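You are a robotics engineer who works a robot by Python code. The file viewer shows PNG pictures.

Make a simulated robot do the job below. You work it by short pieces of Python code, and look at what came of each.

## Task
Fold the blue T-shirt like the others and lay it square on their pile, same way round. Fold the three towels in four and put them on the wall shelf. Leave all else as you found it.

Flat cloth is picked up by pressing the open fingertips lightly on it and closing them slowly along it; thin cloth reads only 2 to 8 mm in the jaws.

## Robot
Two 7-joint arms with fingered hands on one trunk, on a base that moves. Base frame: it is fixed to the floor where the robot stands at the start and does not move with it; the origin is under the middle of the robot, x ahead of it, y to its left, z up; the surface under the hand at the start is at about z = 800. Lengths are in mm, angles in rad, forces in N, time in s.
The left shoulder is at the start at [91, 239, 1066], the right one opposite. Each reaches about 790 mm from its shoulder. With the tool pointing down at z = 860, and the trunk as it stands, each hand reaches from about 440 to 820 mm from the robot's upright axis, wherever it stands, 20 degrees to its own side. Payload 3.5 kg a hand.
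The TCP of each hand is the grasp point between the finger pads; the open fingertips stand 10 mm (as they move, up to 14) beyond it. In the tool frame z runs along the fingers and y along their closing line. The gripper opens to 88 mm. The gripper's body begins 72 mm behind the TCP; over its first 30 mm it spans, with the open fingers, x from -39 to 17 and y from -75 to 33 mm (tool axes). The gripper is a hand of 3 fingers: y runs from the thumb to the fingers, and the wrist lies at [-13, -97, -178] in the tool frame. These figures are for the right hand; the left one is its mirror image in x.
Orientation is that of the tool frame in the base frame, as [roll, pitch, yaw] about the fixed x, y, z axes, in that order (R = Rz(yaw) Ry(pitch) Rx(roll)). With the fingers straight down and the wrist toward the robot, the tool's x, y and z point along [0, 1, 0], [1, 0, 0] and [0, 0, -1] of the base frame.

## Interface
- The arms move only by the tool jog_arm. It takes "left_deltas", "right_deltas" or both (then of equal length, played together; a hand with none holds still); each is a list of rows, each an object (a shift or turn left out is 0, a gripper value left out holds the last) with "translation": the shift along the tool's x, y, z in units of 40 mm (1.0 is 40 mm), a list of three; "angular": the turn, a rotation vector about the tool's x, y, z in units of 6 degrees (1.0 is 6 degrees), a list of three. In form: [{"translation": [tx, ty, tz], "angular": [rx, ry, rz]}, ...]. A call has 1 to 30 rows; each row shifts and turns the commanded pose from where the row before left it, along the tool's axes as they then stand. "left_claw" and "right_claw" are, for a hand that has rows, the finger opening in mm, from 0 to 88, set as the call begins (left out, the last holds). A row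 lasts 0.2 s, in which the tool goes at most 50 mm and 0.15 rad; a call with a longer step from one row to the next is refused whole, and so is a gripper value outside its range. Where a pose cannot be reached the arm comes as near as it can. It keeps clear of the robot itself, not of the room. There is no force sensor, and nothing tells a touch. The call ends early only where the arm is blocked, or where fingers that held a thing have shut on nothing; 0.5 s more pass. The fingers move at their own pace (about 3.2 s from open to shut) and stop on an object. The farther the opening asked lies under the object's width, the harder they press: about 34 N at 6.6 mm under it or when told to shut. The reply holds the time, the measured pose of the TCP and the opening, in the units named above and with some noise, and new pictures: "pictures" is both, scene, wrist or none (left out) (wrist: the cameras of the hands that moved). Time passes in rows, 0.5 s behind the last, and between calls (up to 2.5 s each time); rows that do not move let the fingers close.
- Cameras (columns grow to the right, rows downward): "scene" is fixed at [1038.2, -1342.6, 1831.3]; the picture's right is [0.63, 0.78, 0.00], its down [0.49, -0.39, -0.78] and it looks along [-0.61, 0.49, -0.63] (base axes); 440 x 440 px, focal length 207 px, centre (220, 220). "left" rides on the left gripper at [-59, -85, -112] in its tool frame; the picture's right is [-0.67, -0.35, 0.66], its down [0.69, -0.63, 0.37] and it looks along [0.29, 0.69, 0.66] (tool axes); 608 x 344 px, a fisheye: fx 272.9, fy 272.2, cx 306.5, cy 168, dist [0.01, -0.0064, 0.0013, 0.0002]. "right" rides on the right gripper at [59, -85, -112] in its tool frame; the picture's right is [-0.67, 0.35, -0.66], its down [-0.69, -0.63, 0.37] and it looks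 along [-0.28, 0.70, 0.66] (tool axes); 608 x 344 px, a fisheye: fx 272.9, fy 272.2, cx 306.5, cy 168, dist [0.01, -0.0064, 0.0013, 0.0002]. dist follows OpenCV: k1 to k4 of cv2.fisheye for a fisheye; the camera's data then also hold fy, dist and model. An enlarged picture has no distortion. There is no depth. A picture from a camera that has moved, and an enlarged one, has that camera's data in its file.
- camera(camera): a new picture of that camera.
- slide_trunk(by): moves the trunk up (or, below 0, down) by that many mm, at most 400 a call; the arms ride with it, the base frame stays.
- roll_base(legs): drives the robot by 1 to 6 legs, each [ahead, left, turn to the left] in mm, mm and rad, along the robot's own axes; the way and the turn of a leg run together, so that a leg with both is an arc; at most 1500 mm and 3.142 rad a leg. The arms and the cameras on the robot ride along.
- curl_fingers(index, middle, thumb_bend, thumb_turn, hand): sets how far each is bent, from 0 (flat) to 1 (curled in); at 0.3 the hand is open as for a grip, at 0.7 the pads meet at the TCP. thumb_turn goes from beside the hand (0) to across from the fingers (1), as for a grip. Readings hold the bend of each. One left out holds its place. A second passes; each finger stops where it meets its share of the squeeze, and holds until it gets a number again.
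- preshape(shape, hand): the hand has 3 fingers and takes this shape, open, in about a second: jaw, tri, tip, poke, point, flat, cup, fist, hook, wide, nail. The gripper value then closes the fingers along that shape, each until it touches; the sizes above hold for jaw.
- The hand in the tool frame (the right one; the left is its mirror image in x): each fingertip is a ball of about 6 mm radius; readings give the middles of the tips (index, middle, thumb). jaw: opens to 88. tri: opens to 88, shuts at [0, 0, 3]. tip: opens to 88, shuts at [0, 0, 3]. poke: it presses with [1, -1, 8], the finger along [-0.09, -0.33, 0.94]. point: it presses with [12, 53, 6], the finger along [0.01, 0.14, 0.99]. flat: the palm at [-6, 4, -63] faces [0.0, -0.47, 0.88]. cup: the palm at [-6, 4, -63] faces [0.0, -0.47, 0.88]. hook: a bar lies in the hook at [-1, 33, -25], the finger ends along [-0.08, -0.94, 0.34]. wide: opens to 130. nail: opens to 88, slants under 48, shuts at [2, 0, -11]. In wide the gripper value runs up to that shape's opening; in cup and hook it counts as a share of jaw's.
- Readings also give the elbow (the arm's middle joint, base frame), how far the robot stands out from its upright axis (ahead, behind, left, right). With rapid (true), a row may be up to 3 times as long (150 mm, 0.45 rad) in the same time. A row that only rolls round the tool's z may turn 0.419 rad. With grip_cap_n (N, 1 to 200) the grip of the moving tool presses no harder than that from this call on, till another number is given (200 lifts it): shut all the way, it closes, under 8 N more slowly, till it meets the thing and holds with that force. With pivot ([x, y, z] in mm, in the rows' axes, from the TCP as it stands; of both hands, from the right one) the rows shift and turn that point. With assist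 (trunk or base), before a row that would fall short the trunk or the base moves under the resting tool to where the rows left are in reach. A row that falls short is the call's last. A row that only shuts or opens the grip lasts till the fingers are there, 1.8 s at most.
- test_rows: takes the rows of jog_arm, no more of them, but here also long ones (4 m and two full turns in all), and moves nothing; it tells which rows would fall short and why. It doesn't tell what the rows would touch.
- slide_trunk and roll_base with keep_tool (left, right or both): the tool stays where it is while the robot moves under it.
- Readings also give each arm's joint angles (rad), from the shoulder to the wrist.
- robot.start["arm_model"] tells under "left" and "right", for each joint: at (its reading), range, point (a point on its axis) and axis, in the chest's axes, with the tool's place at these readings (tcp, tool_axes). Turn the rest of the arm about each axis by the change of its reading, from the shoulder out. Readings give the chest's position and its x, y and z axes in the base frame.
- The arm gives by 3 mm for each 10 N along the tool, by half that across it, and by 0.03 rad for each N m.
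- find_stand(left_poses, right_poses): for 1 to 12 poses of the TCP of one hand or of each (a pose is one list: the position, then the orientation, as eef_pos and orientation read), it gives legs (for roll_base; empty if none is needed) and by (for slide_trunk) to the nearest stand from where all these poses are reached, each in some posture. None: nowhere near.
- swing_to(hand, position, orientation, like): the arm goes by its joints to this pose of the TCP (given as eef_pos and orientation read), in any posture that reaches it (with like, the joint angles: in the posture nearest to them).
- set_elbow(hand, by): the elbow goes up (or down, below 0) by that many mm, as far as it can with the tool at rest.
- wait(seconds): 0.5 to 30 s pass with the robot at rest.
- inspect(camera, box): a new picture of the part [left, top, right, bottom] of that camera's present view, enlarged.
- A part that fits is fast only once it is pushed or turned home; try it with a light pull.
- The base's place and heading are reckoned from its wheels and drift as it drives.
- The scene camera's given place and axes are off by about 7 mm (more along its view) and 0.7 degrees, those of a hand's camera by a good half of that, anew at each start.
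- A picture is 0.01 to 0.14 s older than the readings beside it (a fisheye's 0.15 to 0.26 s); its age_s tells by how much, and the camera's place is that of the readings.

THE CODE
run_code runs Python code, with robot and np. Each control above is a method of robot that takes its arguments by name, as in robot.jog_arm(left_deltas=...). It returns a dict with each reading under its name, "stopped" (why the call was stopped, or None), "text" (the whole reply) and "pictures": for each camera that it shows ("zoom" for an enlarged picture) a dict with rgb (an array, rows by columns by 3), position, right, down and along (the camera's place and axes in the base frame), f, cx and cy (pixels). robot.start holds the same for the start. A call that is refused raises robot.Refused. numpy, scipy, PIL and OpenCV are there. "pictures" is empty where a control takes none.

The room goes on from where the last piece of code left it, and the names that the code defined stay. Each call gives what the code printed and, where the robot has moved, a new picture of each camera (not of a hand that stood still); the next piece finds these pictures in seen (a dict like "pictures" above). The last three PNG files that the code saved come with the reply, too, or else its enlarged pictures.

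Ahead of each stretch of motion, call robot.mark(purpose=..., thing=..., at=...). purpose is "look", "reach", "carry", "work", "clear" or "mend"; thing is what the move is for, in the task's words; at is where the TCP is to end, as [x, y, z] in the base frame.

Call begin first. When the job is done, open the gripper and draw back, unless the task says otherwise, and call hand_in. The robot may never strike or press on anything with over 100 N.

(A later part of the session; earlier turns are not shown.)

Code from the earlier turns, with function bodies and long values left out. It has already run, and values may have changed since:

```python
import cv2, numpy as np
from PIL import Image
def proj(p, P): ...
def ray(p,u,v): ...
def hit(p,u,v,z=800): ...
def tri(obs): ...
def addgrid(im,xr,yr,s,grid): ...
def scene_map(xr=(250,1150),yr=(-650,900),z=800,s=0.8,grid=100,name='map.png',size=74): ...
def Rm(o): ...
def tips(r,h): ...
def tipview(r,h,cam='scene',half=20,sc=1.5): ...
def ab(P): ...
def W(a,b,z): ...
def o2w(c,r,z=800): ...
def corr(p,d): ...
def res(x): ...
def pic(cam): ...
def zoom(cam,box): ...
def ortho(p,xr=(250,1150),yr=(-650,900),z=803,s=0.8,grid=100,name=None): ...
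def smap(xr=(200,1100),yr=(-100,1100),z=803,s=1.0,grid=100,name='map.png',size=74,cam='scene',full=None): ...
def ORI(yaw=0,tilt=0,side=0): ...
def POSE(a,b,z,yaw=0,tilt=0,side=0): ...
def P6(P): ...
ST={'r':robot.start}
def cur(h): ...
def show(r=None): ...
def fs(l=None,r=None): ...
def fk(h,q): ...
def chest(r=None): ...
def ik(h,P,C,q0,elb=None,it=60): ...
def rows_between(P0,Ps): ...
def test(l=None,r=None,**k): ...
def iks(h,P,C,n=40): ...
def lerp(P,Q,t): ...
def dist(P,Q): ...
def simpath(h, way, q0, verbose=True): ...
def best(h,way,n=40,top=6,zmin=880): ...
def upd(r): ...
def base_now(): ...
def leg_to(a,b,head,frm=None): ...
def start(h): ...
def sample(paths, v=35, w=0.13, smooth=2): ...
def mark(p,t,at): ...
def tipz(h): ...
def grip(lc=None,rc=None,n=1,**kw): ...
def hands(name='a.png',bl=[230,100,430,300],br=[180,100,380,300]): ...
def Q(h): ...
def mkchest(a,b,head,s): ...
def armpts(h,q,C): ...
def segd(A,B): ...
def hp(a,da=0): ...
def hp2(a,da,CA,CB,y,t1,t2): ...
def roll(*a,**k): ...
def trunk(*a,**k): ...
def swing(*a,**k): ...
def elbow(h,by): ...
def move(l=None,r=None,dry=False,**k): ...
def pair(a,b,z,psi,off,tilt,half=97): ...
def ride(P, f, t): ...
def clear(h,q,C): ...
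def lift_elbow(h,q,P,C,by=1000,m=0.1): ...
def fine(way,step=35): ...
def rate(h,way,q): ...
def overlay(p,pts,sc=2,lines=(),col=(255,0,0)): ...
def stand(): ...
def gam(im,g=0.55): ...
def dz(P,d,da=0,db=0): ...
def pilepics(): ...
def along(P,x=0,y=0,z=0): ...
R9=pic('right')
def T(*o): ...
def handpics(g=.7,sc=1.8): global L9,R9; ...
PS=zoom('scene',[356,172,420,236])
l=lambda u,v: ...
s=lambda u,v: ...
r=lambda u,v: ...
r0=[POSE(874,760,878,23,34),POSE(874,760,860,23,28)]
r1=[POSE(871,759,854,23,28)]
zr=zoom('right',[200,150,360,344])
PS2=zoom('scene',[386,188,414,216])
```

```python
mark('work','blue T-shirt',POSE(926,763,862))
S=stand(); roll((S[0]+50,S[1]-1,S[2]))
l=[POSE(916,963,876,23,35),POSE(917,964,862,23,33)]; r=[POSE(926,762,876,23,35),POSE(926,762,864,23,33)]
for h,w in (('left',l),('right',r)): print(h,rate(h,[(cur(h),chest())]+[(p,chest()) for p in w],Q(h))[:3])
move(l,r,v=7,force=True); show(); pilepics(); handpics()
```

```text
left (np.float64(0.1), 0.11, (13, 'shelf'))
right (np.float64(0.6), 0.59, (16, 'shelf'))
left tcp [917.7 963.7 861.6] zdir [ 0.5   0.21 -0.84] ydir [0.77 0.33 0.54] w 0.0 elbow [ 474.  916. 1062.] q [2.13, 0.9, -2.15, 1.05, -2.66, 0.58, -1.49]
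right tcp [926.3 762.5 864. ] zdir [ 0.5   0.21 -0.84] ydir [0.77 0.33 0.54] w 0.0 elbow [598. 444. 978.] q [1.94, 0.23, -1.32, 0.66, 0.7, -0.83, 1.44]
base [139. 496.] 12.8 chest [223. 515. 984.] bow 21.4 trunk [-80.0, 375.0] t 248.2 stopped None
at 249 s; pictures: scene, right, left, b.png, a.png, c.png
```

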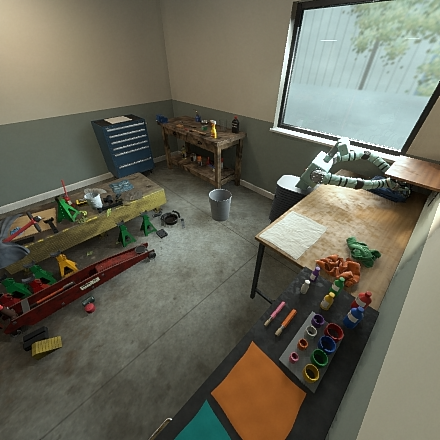

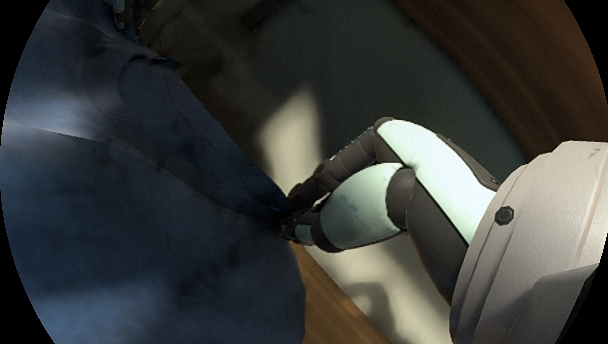

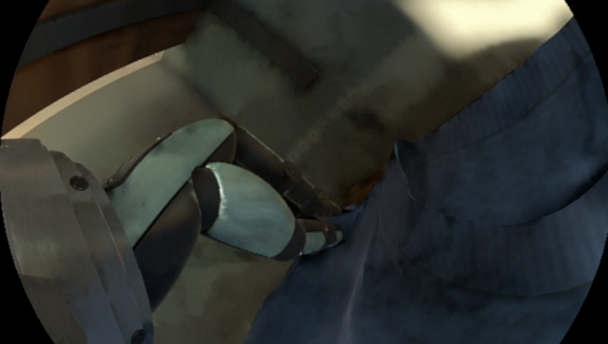

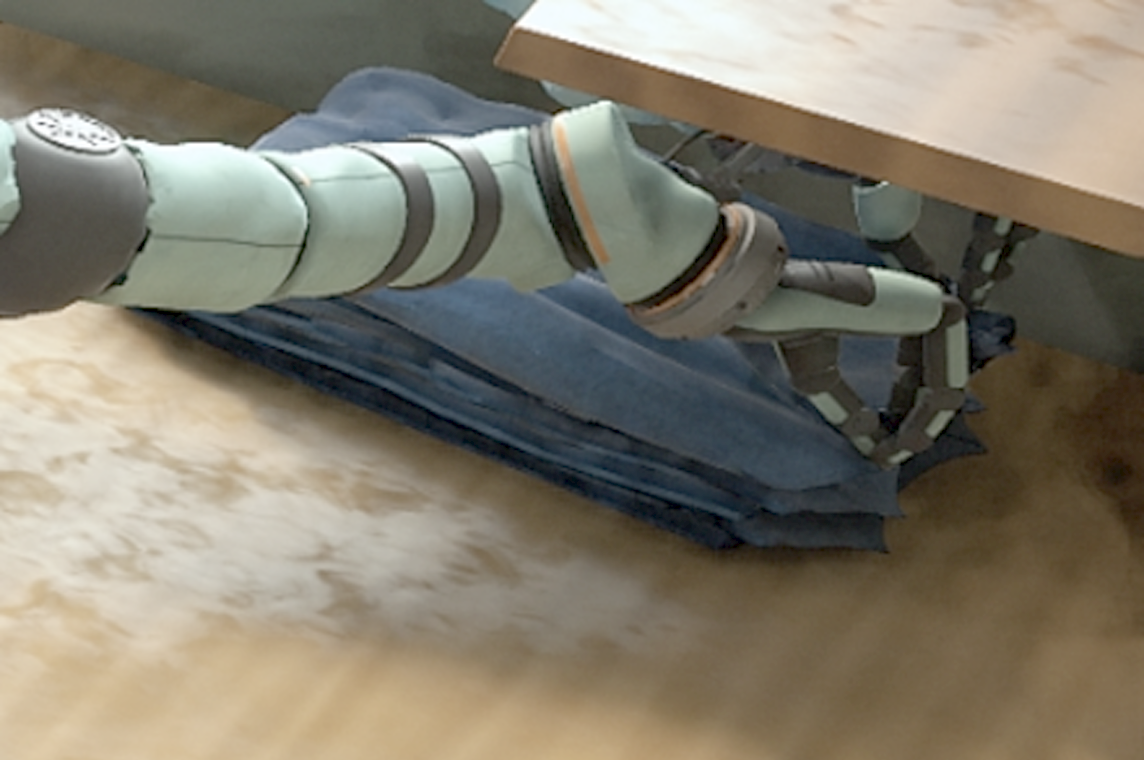

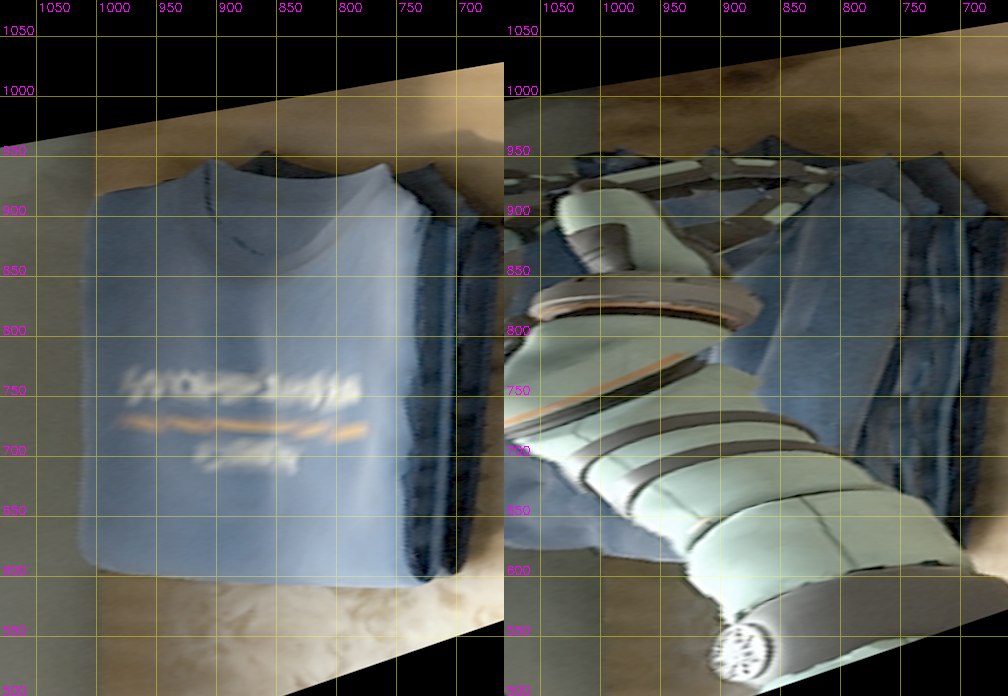

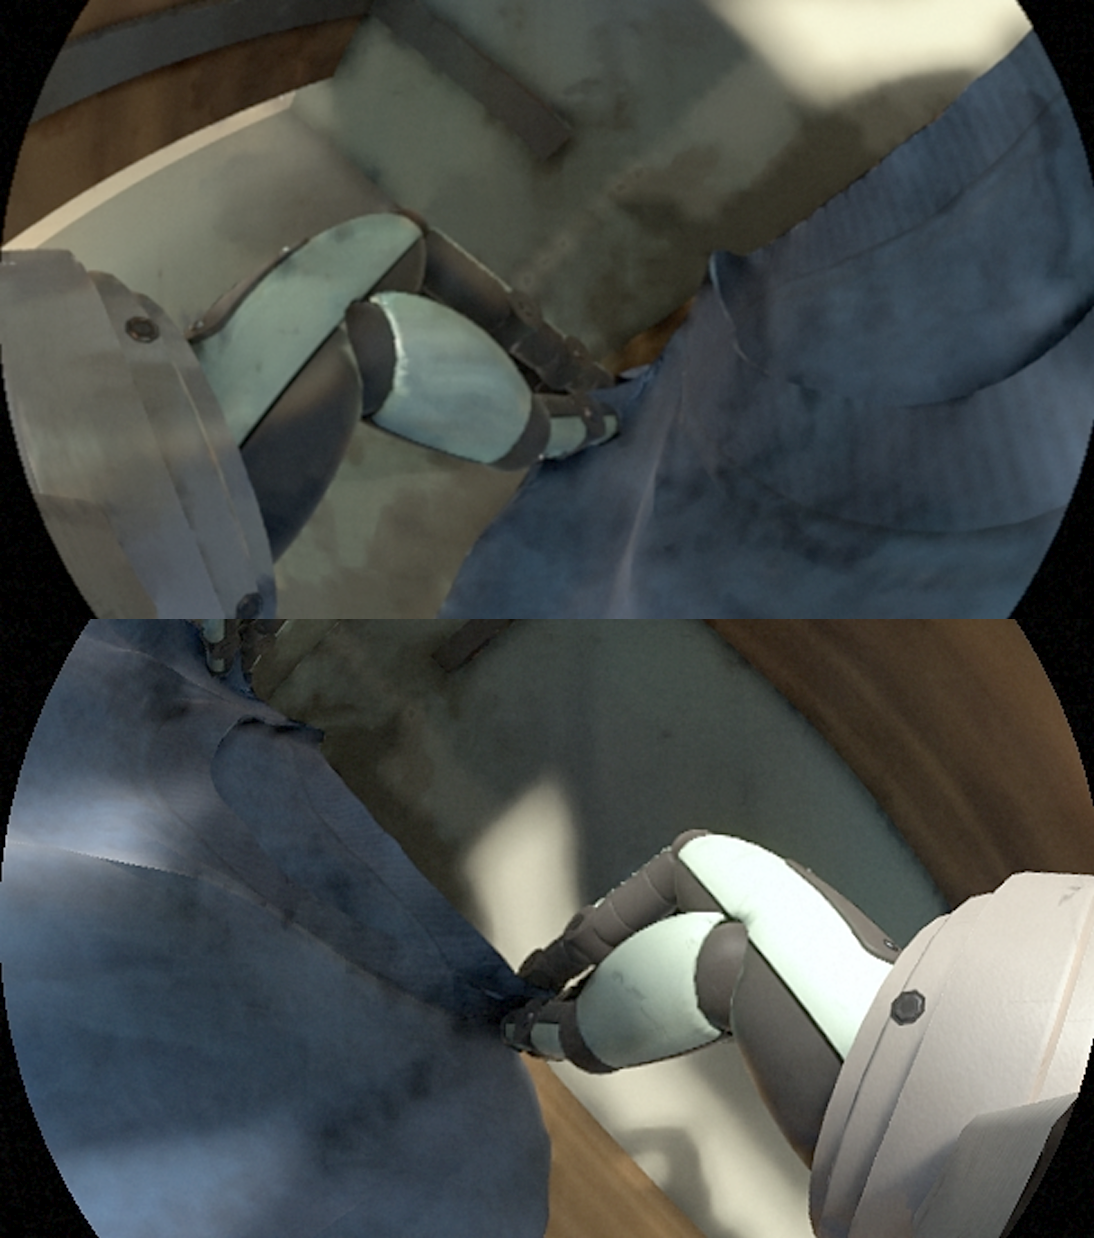

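```python
import inspect as _i
show()
handpics()
```

```text
left tcp [917.7 963.7 861.6] zdir [ 0.5   0.21 -0.84] ydir [0.77 0.33 0.54] w 0.0 elbow [ 474.  916. 1062.] q [2.13, 0.9, -2.15, 1.05, -2.66, 0.58, -1.49]
right tcp [926.3 762.5 864. ] zdir [ 0.5   0.21 -0.84] ydir [0.77 0.33 0.54] w 0.0 elbow [598. 444. 978.] q [1.94, 0.23, -1.32, 0.66, 0.7, -0.83, 1.44]
base [139. 496.] 12.8 chest [223. 515. 984.] bow 21.4 trunk [-80.0, 375.0] t 248.2 stopped None
at 252 s; pictures: c.png
```

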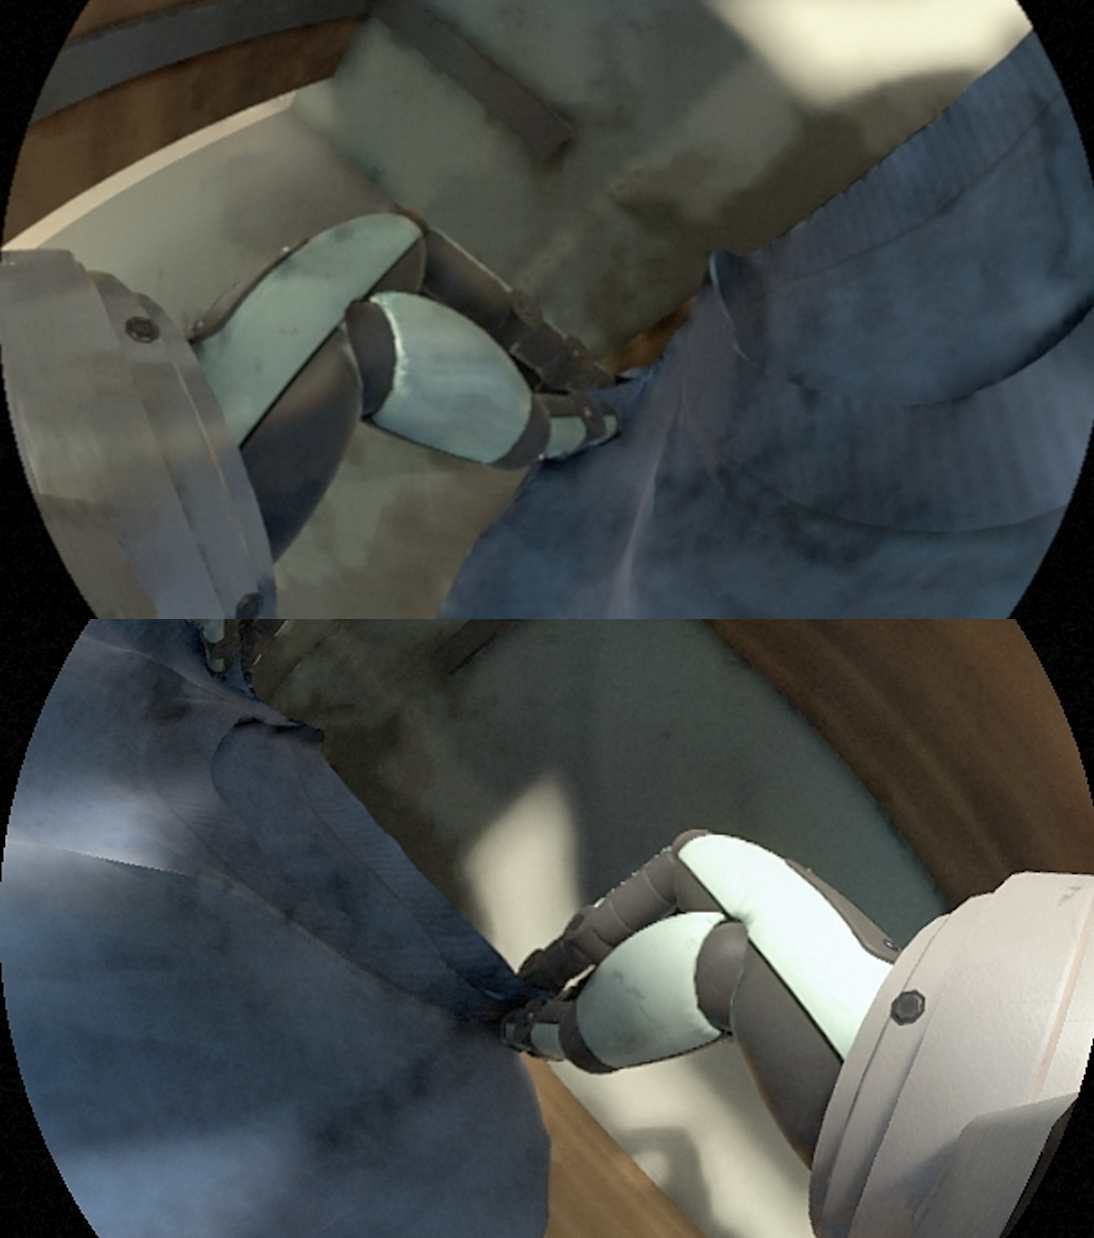

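```python
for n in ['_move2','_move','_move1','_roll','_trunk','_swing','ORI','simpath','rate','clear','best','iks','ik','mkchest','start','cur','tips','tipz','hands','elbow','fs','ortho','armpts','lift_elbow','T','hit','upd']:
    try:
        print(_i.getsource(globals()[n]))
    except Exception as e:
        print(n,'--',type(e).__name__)
pilepics()
```

```text
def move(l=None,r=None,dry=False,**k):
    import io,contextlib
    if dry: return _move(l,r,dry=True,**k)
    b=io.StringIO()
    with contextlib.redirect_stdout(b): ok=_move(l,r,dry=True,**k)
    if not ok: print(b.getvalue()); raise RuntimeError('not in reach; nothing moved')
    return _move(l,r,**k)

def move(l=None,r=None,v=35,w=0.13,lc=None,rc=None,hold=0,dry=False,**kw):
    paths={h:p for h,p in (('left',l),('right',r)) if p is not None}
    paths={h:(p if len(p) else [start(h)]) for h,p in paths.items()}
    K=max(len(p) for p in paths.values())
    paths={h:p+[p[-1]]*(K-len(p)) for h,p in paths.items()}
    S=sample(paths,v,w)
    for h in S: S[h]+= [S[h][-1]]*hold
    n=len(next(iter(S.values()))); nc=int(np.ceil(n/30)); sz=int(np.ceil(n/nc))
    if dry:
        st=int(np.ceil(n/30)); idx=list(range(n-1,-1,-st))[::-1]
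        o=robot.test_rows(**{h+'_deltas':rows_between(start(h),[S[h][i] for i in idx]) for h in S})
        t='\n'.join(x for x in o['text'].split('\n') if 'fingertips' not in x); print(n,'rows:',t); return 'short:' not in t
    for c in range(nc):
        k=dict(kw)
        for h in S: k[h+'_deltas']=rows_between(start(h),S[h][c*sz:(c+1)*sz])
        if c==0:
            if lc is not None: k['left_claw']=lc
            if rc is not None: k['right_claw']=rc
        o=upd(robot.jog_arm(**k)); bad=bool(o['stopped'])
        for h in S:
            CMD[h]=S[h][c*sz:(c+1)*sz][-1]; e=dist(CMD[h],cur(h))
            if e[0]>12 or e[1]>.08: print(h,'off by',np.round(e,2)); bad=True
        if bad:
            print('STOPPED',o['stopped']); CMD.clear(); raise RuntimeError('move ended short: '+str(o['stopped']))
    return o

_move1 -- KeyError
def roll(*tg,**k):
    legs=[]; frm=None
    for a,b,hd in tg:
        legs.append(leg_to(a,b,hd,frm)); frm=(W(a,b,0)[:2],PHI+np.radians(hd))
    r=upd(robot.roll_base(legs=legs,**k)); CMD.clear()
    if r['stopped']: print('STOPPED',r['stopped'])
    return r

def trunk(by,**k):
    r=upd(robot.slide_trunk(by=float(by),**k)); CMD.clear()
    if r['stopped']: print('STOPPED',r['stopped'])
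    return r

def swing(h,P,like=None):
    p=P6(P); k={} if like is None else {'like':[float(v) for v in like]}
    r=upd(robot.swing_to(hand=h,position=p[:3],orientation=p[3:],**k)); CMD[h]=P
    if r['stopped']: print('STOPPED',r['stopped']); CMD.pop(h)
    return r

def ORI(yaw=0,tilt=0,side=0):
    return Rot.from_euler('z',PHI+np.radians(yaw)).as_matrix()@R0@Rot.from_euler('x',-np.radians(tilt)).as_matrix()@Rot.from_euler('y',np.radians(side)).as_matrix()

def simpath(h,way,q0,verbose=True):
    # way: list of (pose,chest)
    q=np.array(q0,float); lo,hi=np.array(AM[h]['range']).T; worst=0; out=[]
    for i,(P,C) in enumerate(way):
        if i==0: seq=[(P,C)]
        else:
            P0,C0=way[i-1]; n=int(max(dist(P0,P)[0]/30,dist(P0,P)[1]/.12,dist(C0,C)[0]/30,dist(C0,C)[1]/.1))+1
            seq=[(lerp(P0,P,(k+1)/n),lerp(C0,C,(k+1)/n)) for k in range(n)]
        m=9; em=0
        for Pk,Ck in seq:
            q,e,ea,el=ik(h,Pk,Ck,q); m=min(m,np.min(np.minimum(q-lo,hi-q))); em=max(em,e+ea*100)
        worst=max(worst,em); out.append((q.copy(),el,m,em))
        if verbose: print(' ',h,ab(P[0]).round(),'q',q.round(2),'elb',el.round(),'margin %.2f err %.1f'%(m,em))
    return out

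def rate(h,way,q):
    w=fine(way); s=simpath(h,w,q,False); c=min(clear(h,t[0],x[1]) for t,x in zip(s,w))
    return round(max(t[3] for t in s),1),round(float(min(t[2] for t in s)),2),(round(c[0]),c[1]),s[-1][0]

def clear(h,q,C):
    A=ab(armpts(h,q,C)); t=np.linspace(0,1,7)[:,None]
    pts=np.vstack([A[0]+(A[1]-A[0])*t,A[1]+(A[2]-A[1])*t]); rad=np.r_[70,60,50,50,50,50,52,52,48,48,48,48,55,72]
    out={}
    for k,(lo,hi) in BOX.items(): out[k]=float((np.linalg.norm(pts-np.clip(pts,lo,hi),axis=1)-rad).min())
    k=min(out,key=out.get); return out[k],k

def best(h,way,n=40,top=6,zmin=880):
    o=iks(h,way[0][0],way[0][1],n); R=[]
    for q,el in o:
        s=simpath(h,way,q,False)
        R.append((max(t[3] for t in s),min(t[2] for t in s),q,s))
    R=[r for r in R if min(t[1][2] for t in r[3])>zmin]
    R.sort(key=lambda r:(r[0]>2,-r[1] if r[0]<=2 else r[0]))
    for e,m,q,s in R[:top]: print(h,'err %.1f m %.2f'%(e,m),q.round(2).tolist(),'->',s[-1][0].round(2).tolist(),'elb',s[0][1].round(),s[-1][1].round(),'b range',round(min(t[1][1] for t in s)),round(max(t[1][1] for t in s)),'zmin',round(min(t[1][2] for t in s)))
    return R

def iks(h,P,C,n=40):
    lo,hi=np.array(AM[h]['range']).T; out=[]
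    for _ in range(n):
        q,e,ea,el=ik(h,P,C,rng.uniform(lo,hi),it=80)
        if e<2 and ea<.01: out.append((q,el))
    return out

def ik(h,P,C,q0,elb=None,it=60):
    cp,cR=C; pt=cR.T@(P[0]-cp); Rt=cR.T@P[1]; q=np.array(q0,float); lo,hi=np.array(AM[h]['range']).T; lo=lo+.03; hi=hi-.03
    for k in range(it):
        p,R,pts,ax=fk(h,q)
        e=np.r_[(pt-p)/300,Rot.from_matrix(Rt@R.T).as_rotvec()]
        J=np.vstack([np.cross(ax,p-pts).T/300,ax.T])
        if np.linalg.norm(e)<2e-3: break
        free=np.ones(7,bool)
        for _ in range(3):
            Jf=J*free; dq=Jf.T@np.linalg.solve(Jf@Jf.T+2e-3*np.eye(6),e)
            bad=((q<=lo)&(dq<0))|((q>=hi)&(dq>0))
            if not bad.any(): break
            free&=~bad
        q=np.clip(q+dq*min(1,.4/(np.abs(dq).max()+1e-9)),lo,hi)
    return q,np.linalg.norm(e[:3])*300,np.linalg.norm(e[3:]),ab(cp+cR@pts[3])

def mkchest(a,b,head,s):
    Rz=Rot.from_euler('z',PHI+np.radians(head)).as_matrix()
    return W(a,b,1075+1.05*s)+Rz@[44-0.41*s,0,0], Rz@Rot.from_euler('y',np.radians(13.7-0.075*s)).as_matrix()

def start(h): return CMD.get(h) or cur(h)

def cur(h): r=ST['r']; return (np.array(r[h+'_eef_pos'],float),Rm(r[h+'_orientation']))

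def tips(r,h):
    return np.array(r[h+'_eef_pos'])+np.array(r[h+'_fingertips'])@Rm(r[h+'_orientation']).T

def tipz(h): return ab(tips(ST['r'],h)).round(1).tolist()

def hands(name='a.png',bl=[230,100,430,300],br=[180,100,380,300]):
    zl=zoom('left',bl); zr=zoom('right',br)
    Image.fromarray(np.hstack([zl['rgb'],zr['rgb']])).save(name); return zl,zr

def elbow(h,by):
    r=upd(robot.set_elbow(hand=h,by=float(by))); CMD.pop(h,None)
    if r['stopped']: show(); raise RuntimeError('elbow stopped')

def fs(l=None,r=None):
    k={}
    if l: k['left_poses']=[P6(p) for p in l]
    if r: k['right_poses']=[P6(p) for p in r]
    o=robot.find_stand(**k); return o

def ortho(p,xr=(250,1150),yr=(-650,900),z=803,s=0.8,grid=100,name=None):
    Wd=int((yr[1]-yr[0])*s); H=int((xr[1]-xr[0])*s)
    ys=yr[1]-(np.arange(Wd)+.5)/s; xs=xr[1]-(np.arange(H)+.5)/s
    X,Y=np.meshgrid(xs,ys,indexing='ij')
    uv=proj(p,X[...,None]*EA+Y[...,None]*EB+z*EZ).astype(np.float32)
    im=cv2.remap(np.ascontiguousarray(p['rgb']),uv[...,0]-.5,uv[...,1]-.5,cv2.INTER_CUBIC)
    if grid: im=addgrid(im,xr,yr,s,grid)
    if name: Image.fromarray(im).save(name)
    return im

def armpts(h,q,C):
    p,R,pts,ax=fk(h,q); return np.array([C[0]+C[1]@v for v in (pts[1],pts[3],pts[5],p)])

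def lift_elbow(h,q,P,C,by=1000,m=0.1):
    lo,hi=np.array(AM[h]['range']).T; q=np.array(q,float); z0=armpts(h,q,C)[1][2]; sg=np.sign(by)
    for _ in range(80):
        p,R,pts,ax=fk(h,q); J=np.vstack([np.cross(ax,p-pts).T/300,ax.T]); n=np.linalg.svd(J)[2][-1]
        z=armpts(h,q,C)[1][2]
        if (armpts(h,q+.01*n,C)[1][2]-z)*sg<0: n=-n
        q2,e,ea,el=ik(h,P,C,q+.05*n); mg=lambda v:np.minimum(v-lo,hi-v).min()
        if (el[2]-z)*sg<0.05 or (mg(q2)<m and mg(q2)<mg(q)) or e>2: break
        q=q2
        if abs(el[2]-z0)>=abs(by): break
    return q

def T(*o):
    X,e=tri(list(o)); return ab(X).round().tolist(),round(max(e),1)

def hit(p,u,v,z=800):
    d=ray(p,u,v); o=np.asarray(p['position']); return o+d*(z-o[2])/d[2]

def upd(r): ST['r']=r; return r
at 255 s; pictures: b.png, a.png
```

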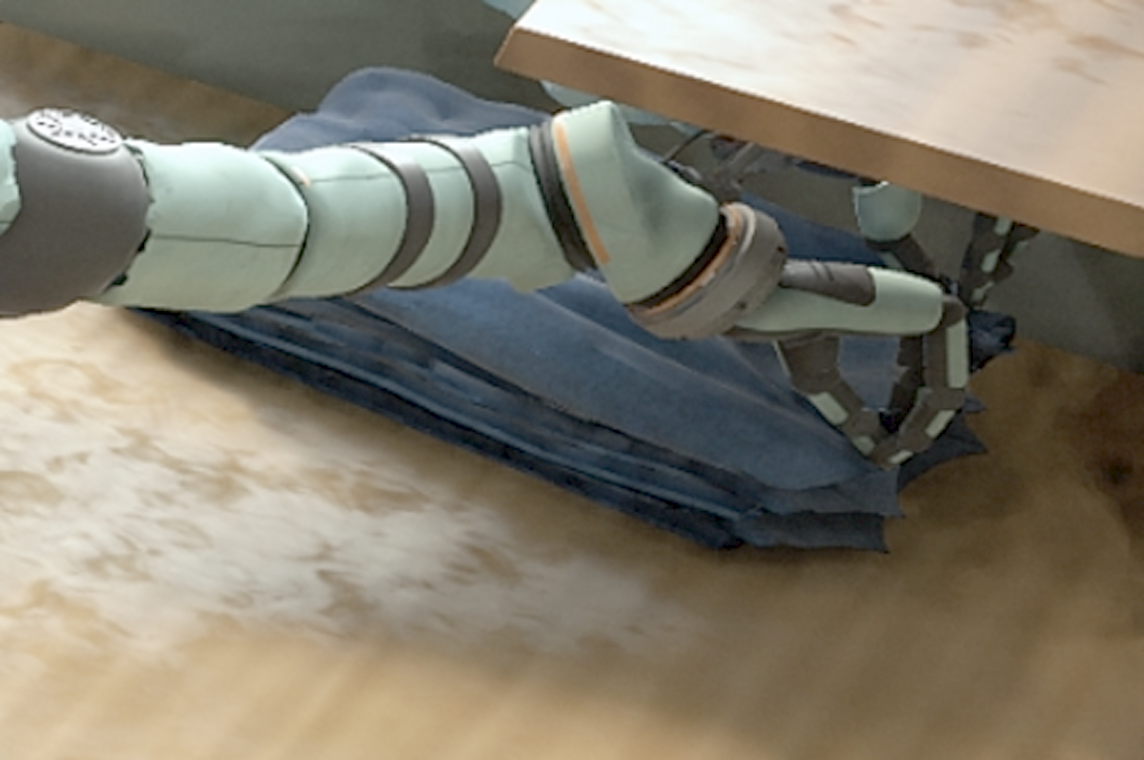

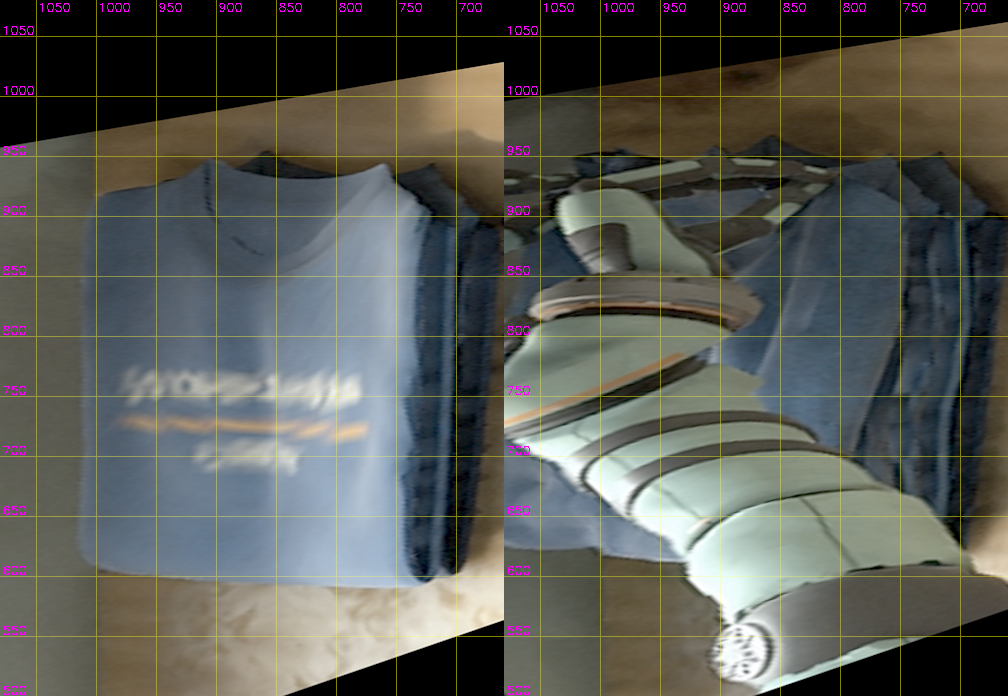

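```python
L0=start('left'); R0_=start('right')
la,ra=ab(L0[0]),ab(R0_[0]); print(la,ra)
L1=POSE(la[0],la[1],la[2]+9,23,33); R1=POSE(ra[0],ra[1],ra[2]+7,23,33)
L2=POSE(la[0]+2,la[1],894,23,36); R2=POSE(ra[0]+2,ra[1],894,23,36)
move(l=[L1,L2],r=[R1,R2],dry=True)
mark('clear','blue T-shirt',R2)
move(l=[L1,L2],r=[R1,R2],v=[2,7],lc=32,rc=32,grip_cap_n=200)
show(); handpics(); pilepics()
```

```text
[917. 964. 862.] [926. 762. 864.]
1 rows: every row is in reach
left tcp [919.1 964.  893.9] zdir [ 0.54  0.23 -0.81] ydir [0.74 0.32 0.59] w 32.9 elbow [ 467.  920. 1075.] q [2.17, 0.93, -2.13, 1.08, -2.71, 0.61, -1.47]
right tcp [928.3 762.3 894.3] zdir [ 0.54  0.23 -0.81] ydir [0.75 0.31 0.59] w 32.5 elbow [602. 437. 988.] q [1.96, 0.26, -1.3, 0.72, 0.66, -0.86, 1.48]
base [139. 496.] 12.8 chest [224. 515. 984.] bow 21.4 trunk [-80.0, 375.0] t 258.9 stopped None
at 259 s; pictures: scene, right, left, c.png, b.png, a.png
```

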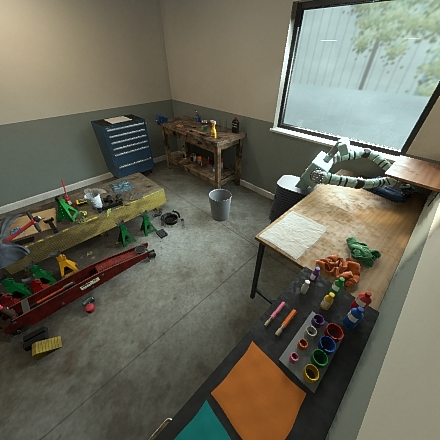

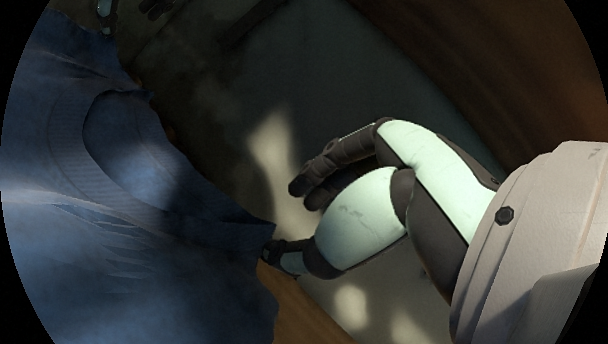

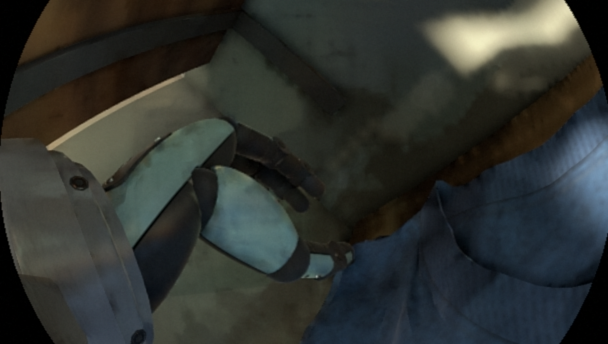

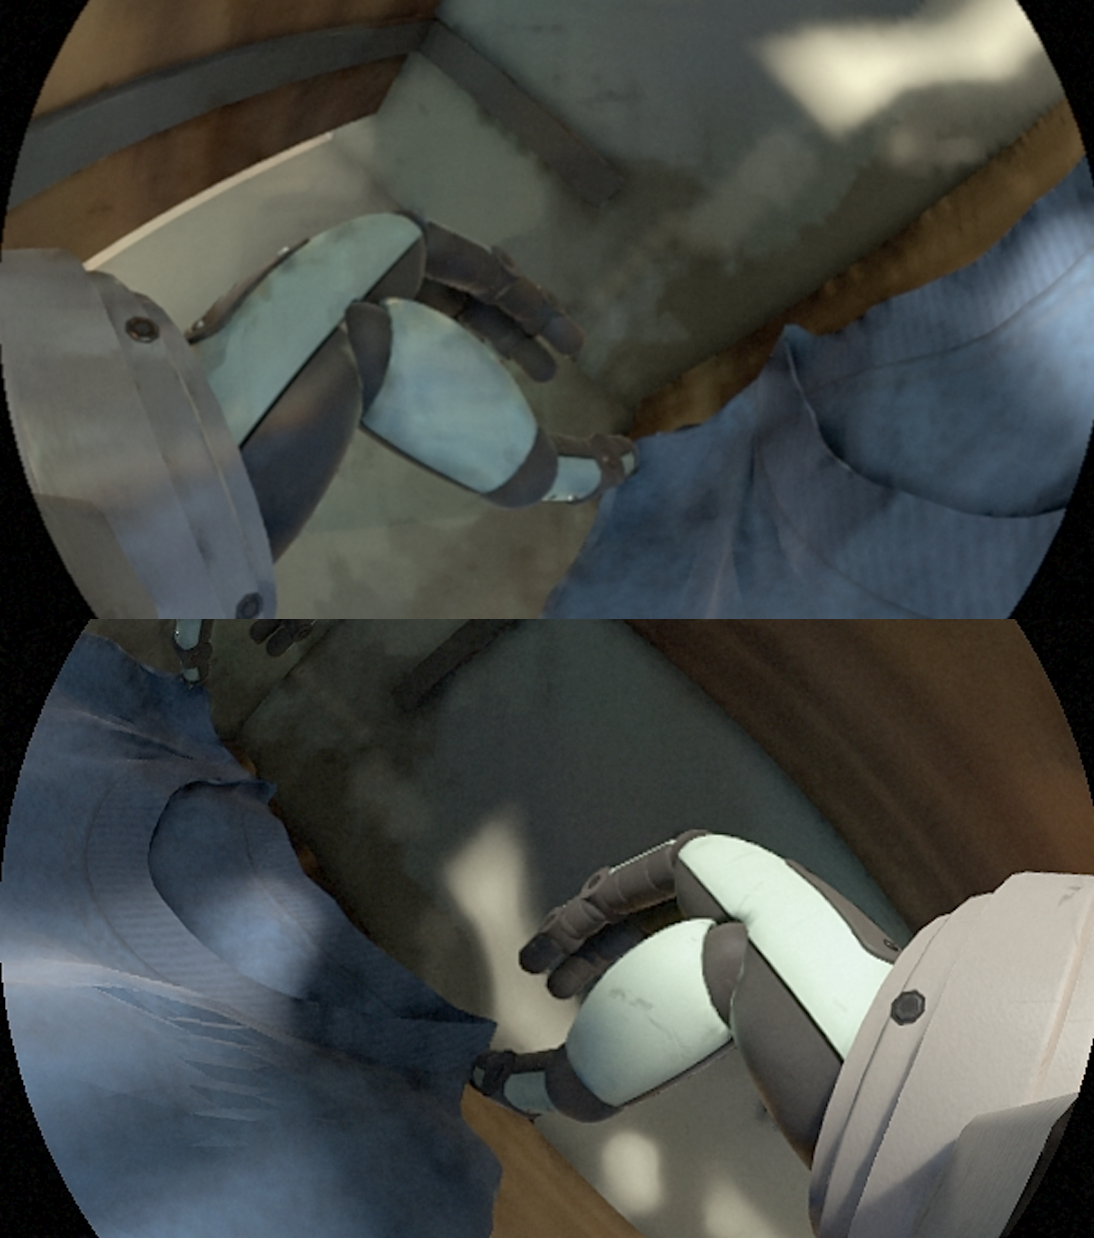

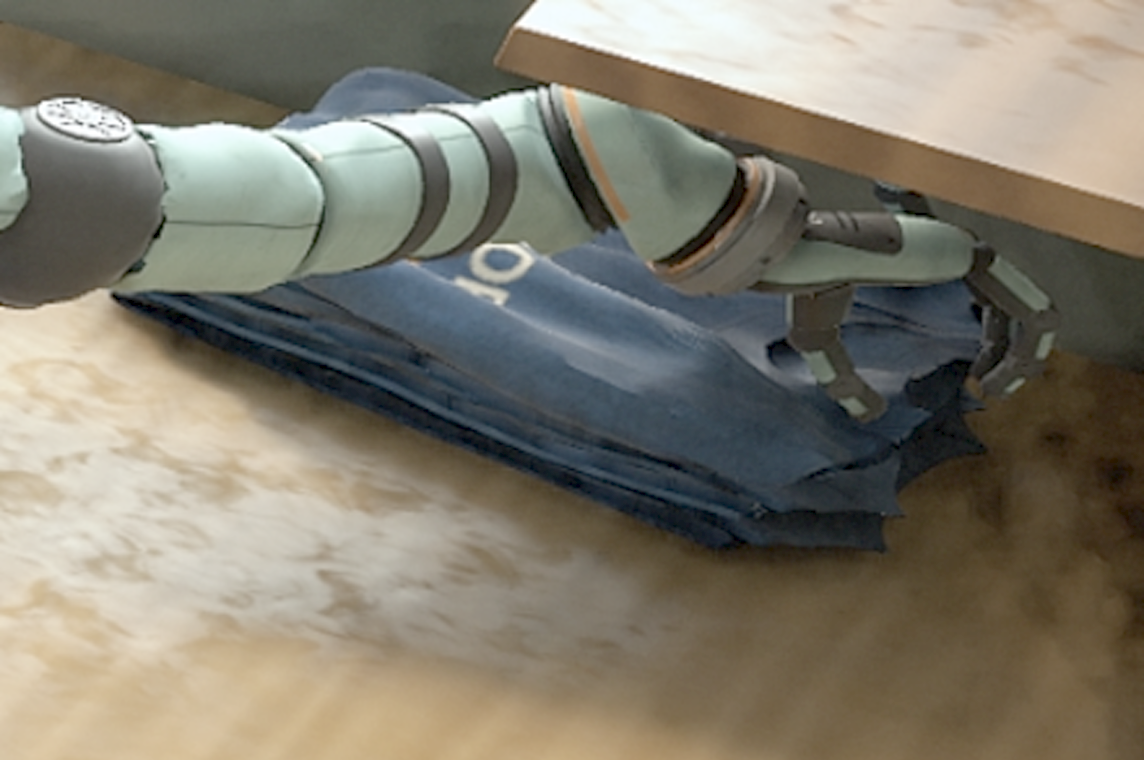

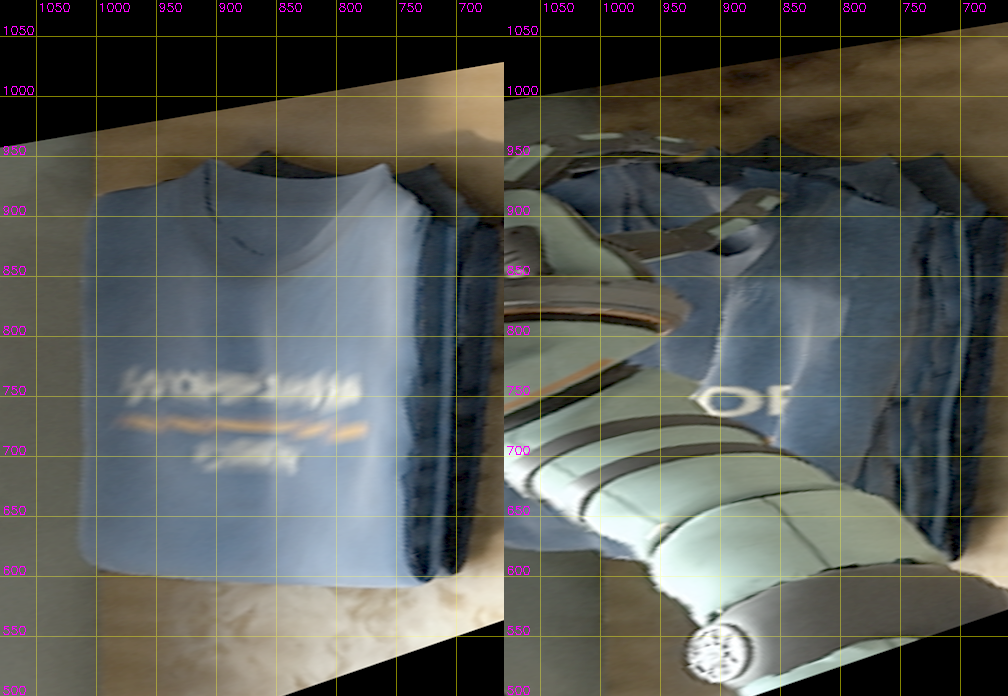

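```python
st=(139,496,12.8); to=(-185,470,12.8)
mark('clear','blue T-shirt',ride(start('right'),st,to))
roll(to); show(); handpics(); pilepics()
```

```text
left tcp [593.2 943.3 893.4] zdir [ 0.54  0.23 -0.81] ydir [0.74 0.32 0.59] w 32.9 elbow [ 141.  895. 1074.] q [2.17, 0.92, -2.13, 1.08, -2.71, 0.61, -1.48]
right tcp [603.9 741.5 893.5] zdir [ 0.54  0.24 -0.81] ydir [0.74 0.32 0.59] w 32.5 elbow [280. 414. 988.] q [1.96, 0.26, -1.3, 0.72, 0.66, -0.86, 1.48]
base [-184.  467.] 13.3 chest [-99. 489. 984.] bow 21.5 trunk [-79.0, 375.0] t 261.6 stopped None
at 262 s; pictures: scene, right, left, c.png, b.png, a.png
```

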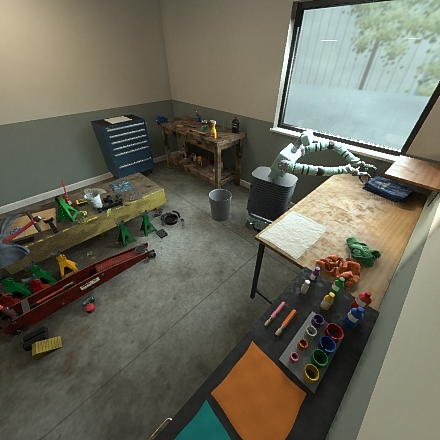

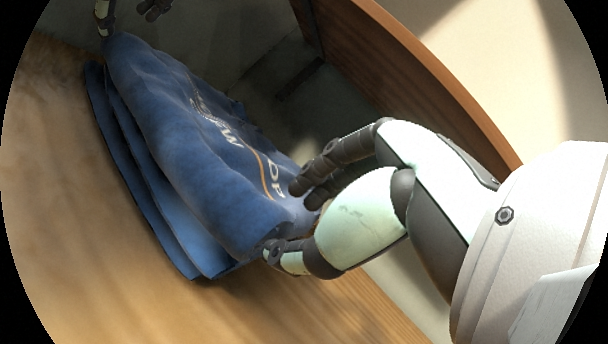

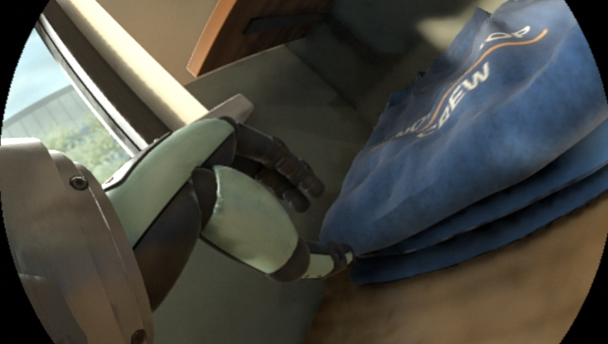

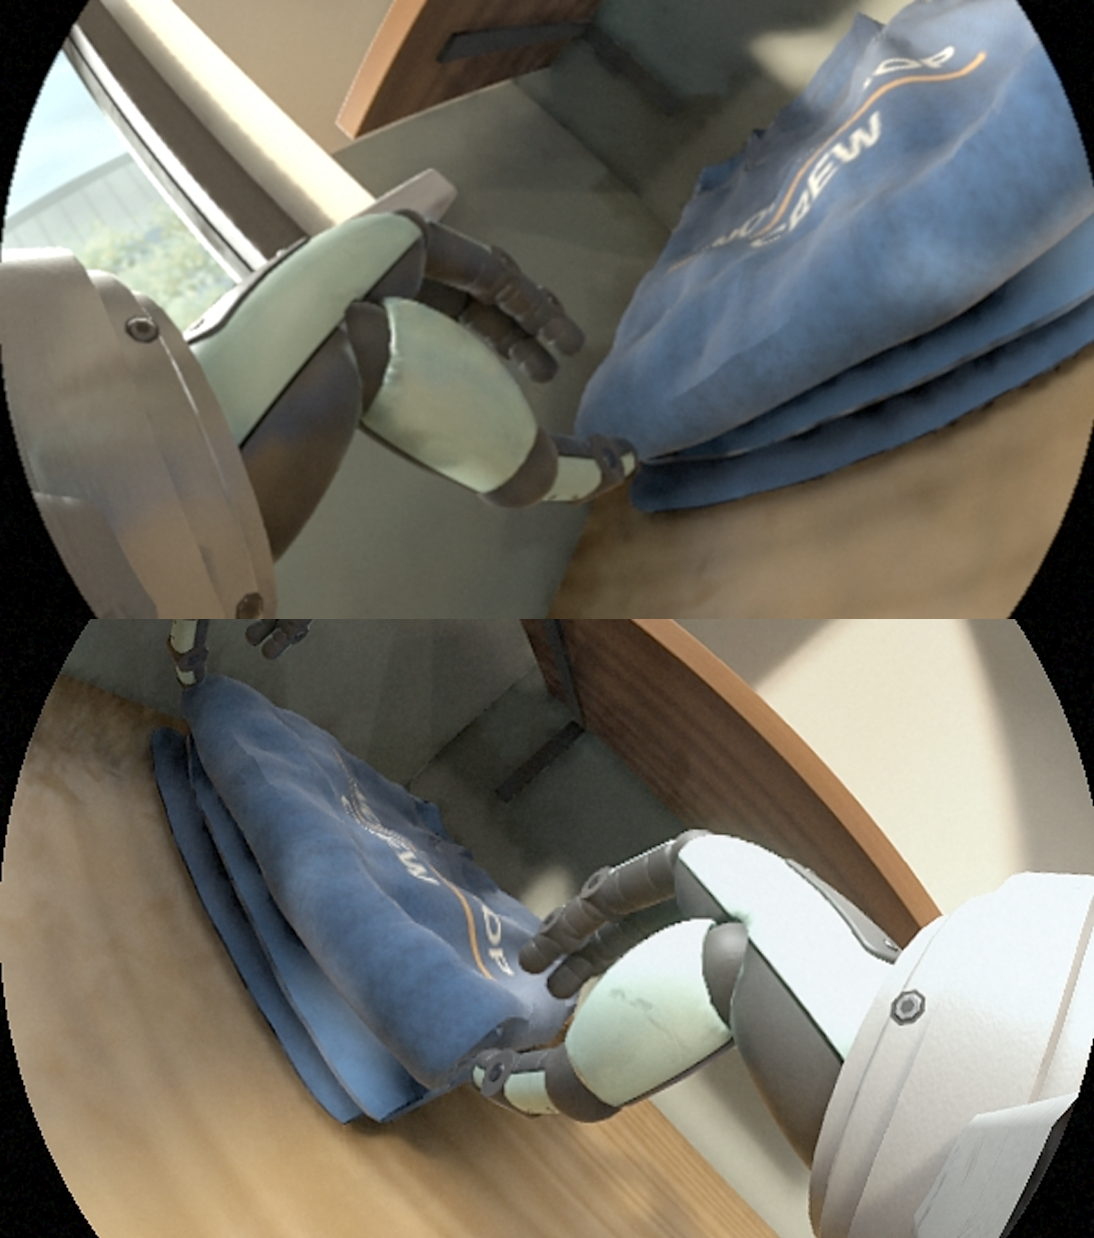

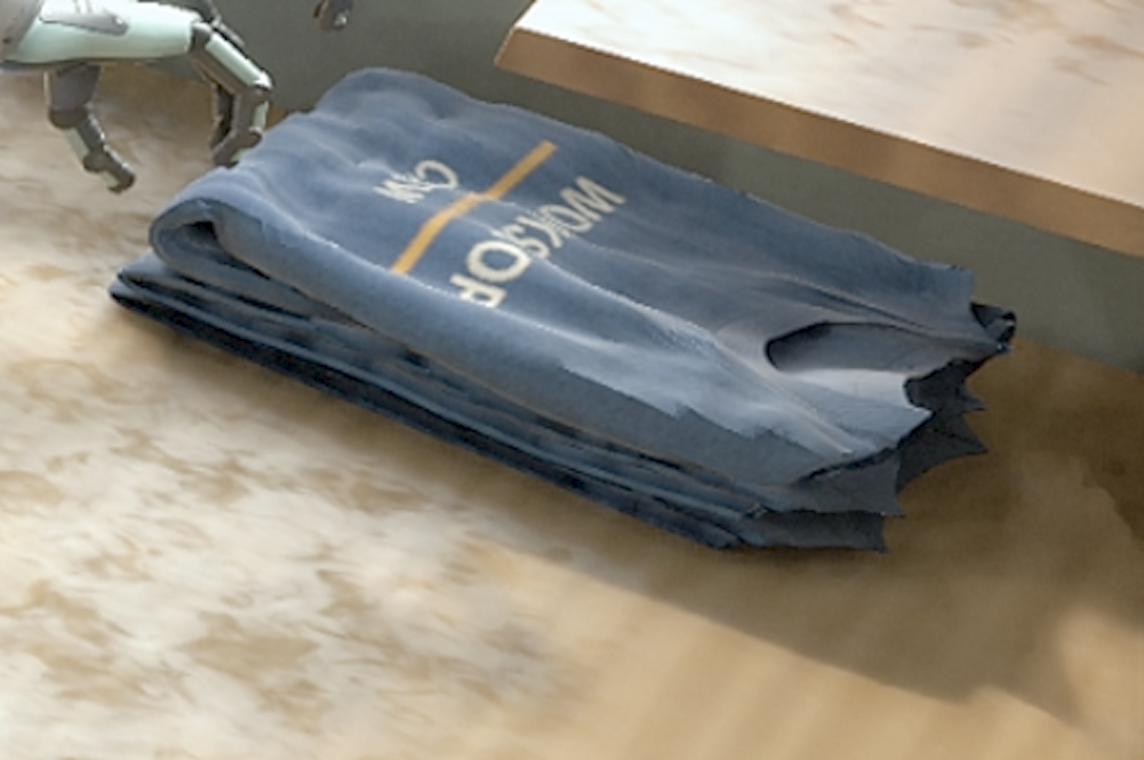

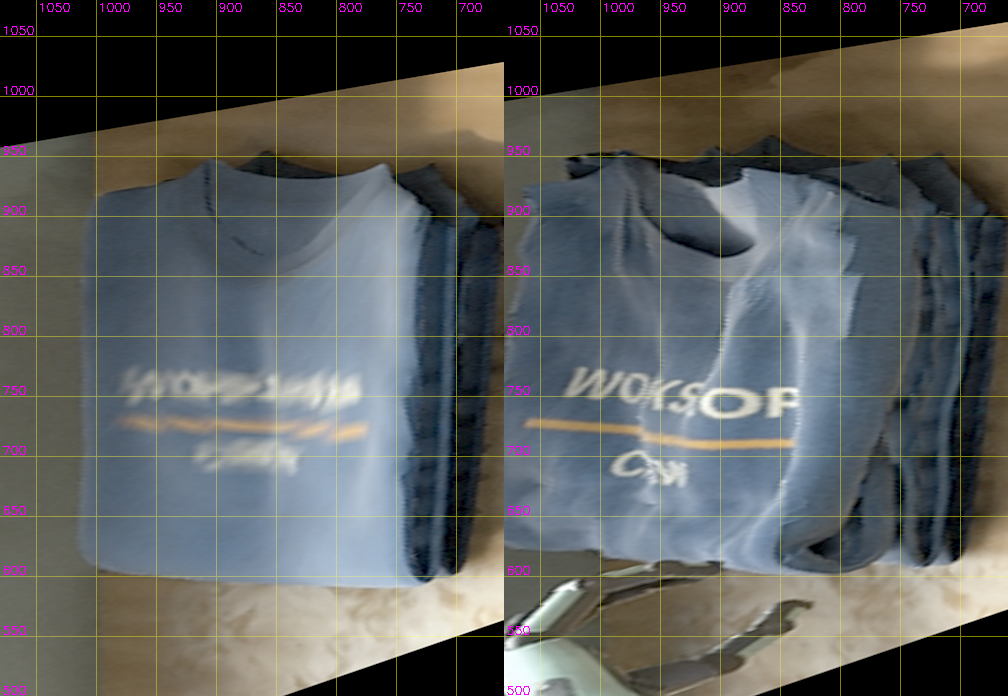

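```python
m=smap((280,1090),(-560,100),z=803,s=1.3,grid=100,name=None,size=50)
Image.fromarray(gam(m,.85)).save('a.png')
p=zoom('scene',[340,230,386,276]); print(p['rgb'].shape)
Image.fromarray(gam(cv2.resize(p['rgb'],None,fx=2.4,fy=2.4,interpolation=cv2.INTER_CUBIC),.7)).save('b.png'); GZ0=p
p=zoom('scene',[314,246,366,298]); OZ0=p
Image.fromarray(gam(cv2.resize(p['rgb'],None,fx=2.4,fy=2.4,interpolation=cv2.INTER_CUBIC),.8)).save('c.png')
```

```text
(440, 440, 3)
at 262 s; pictures: a.png, b.png, c.png
```

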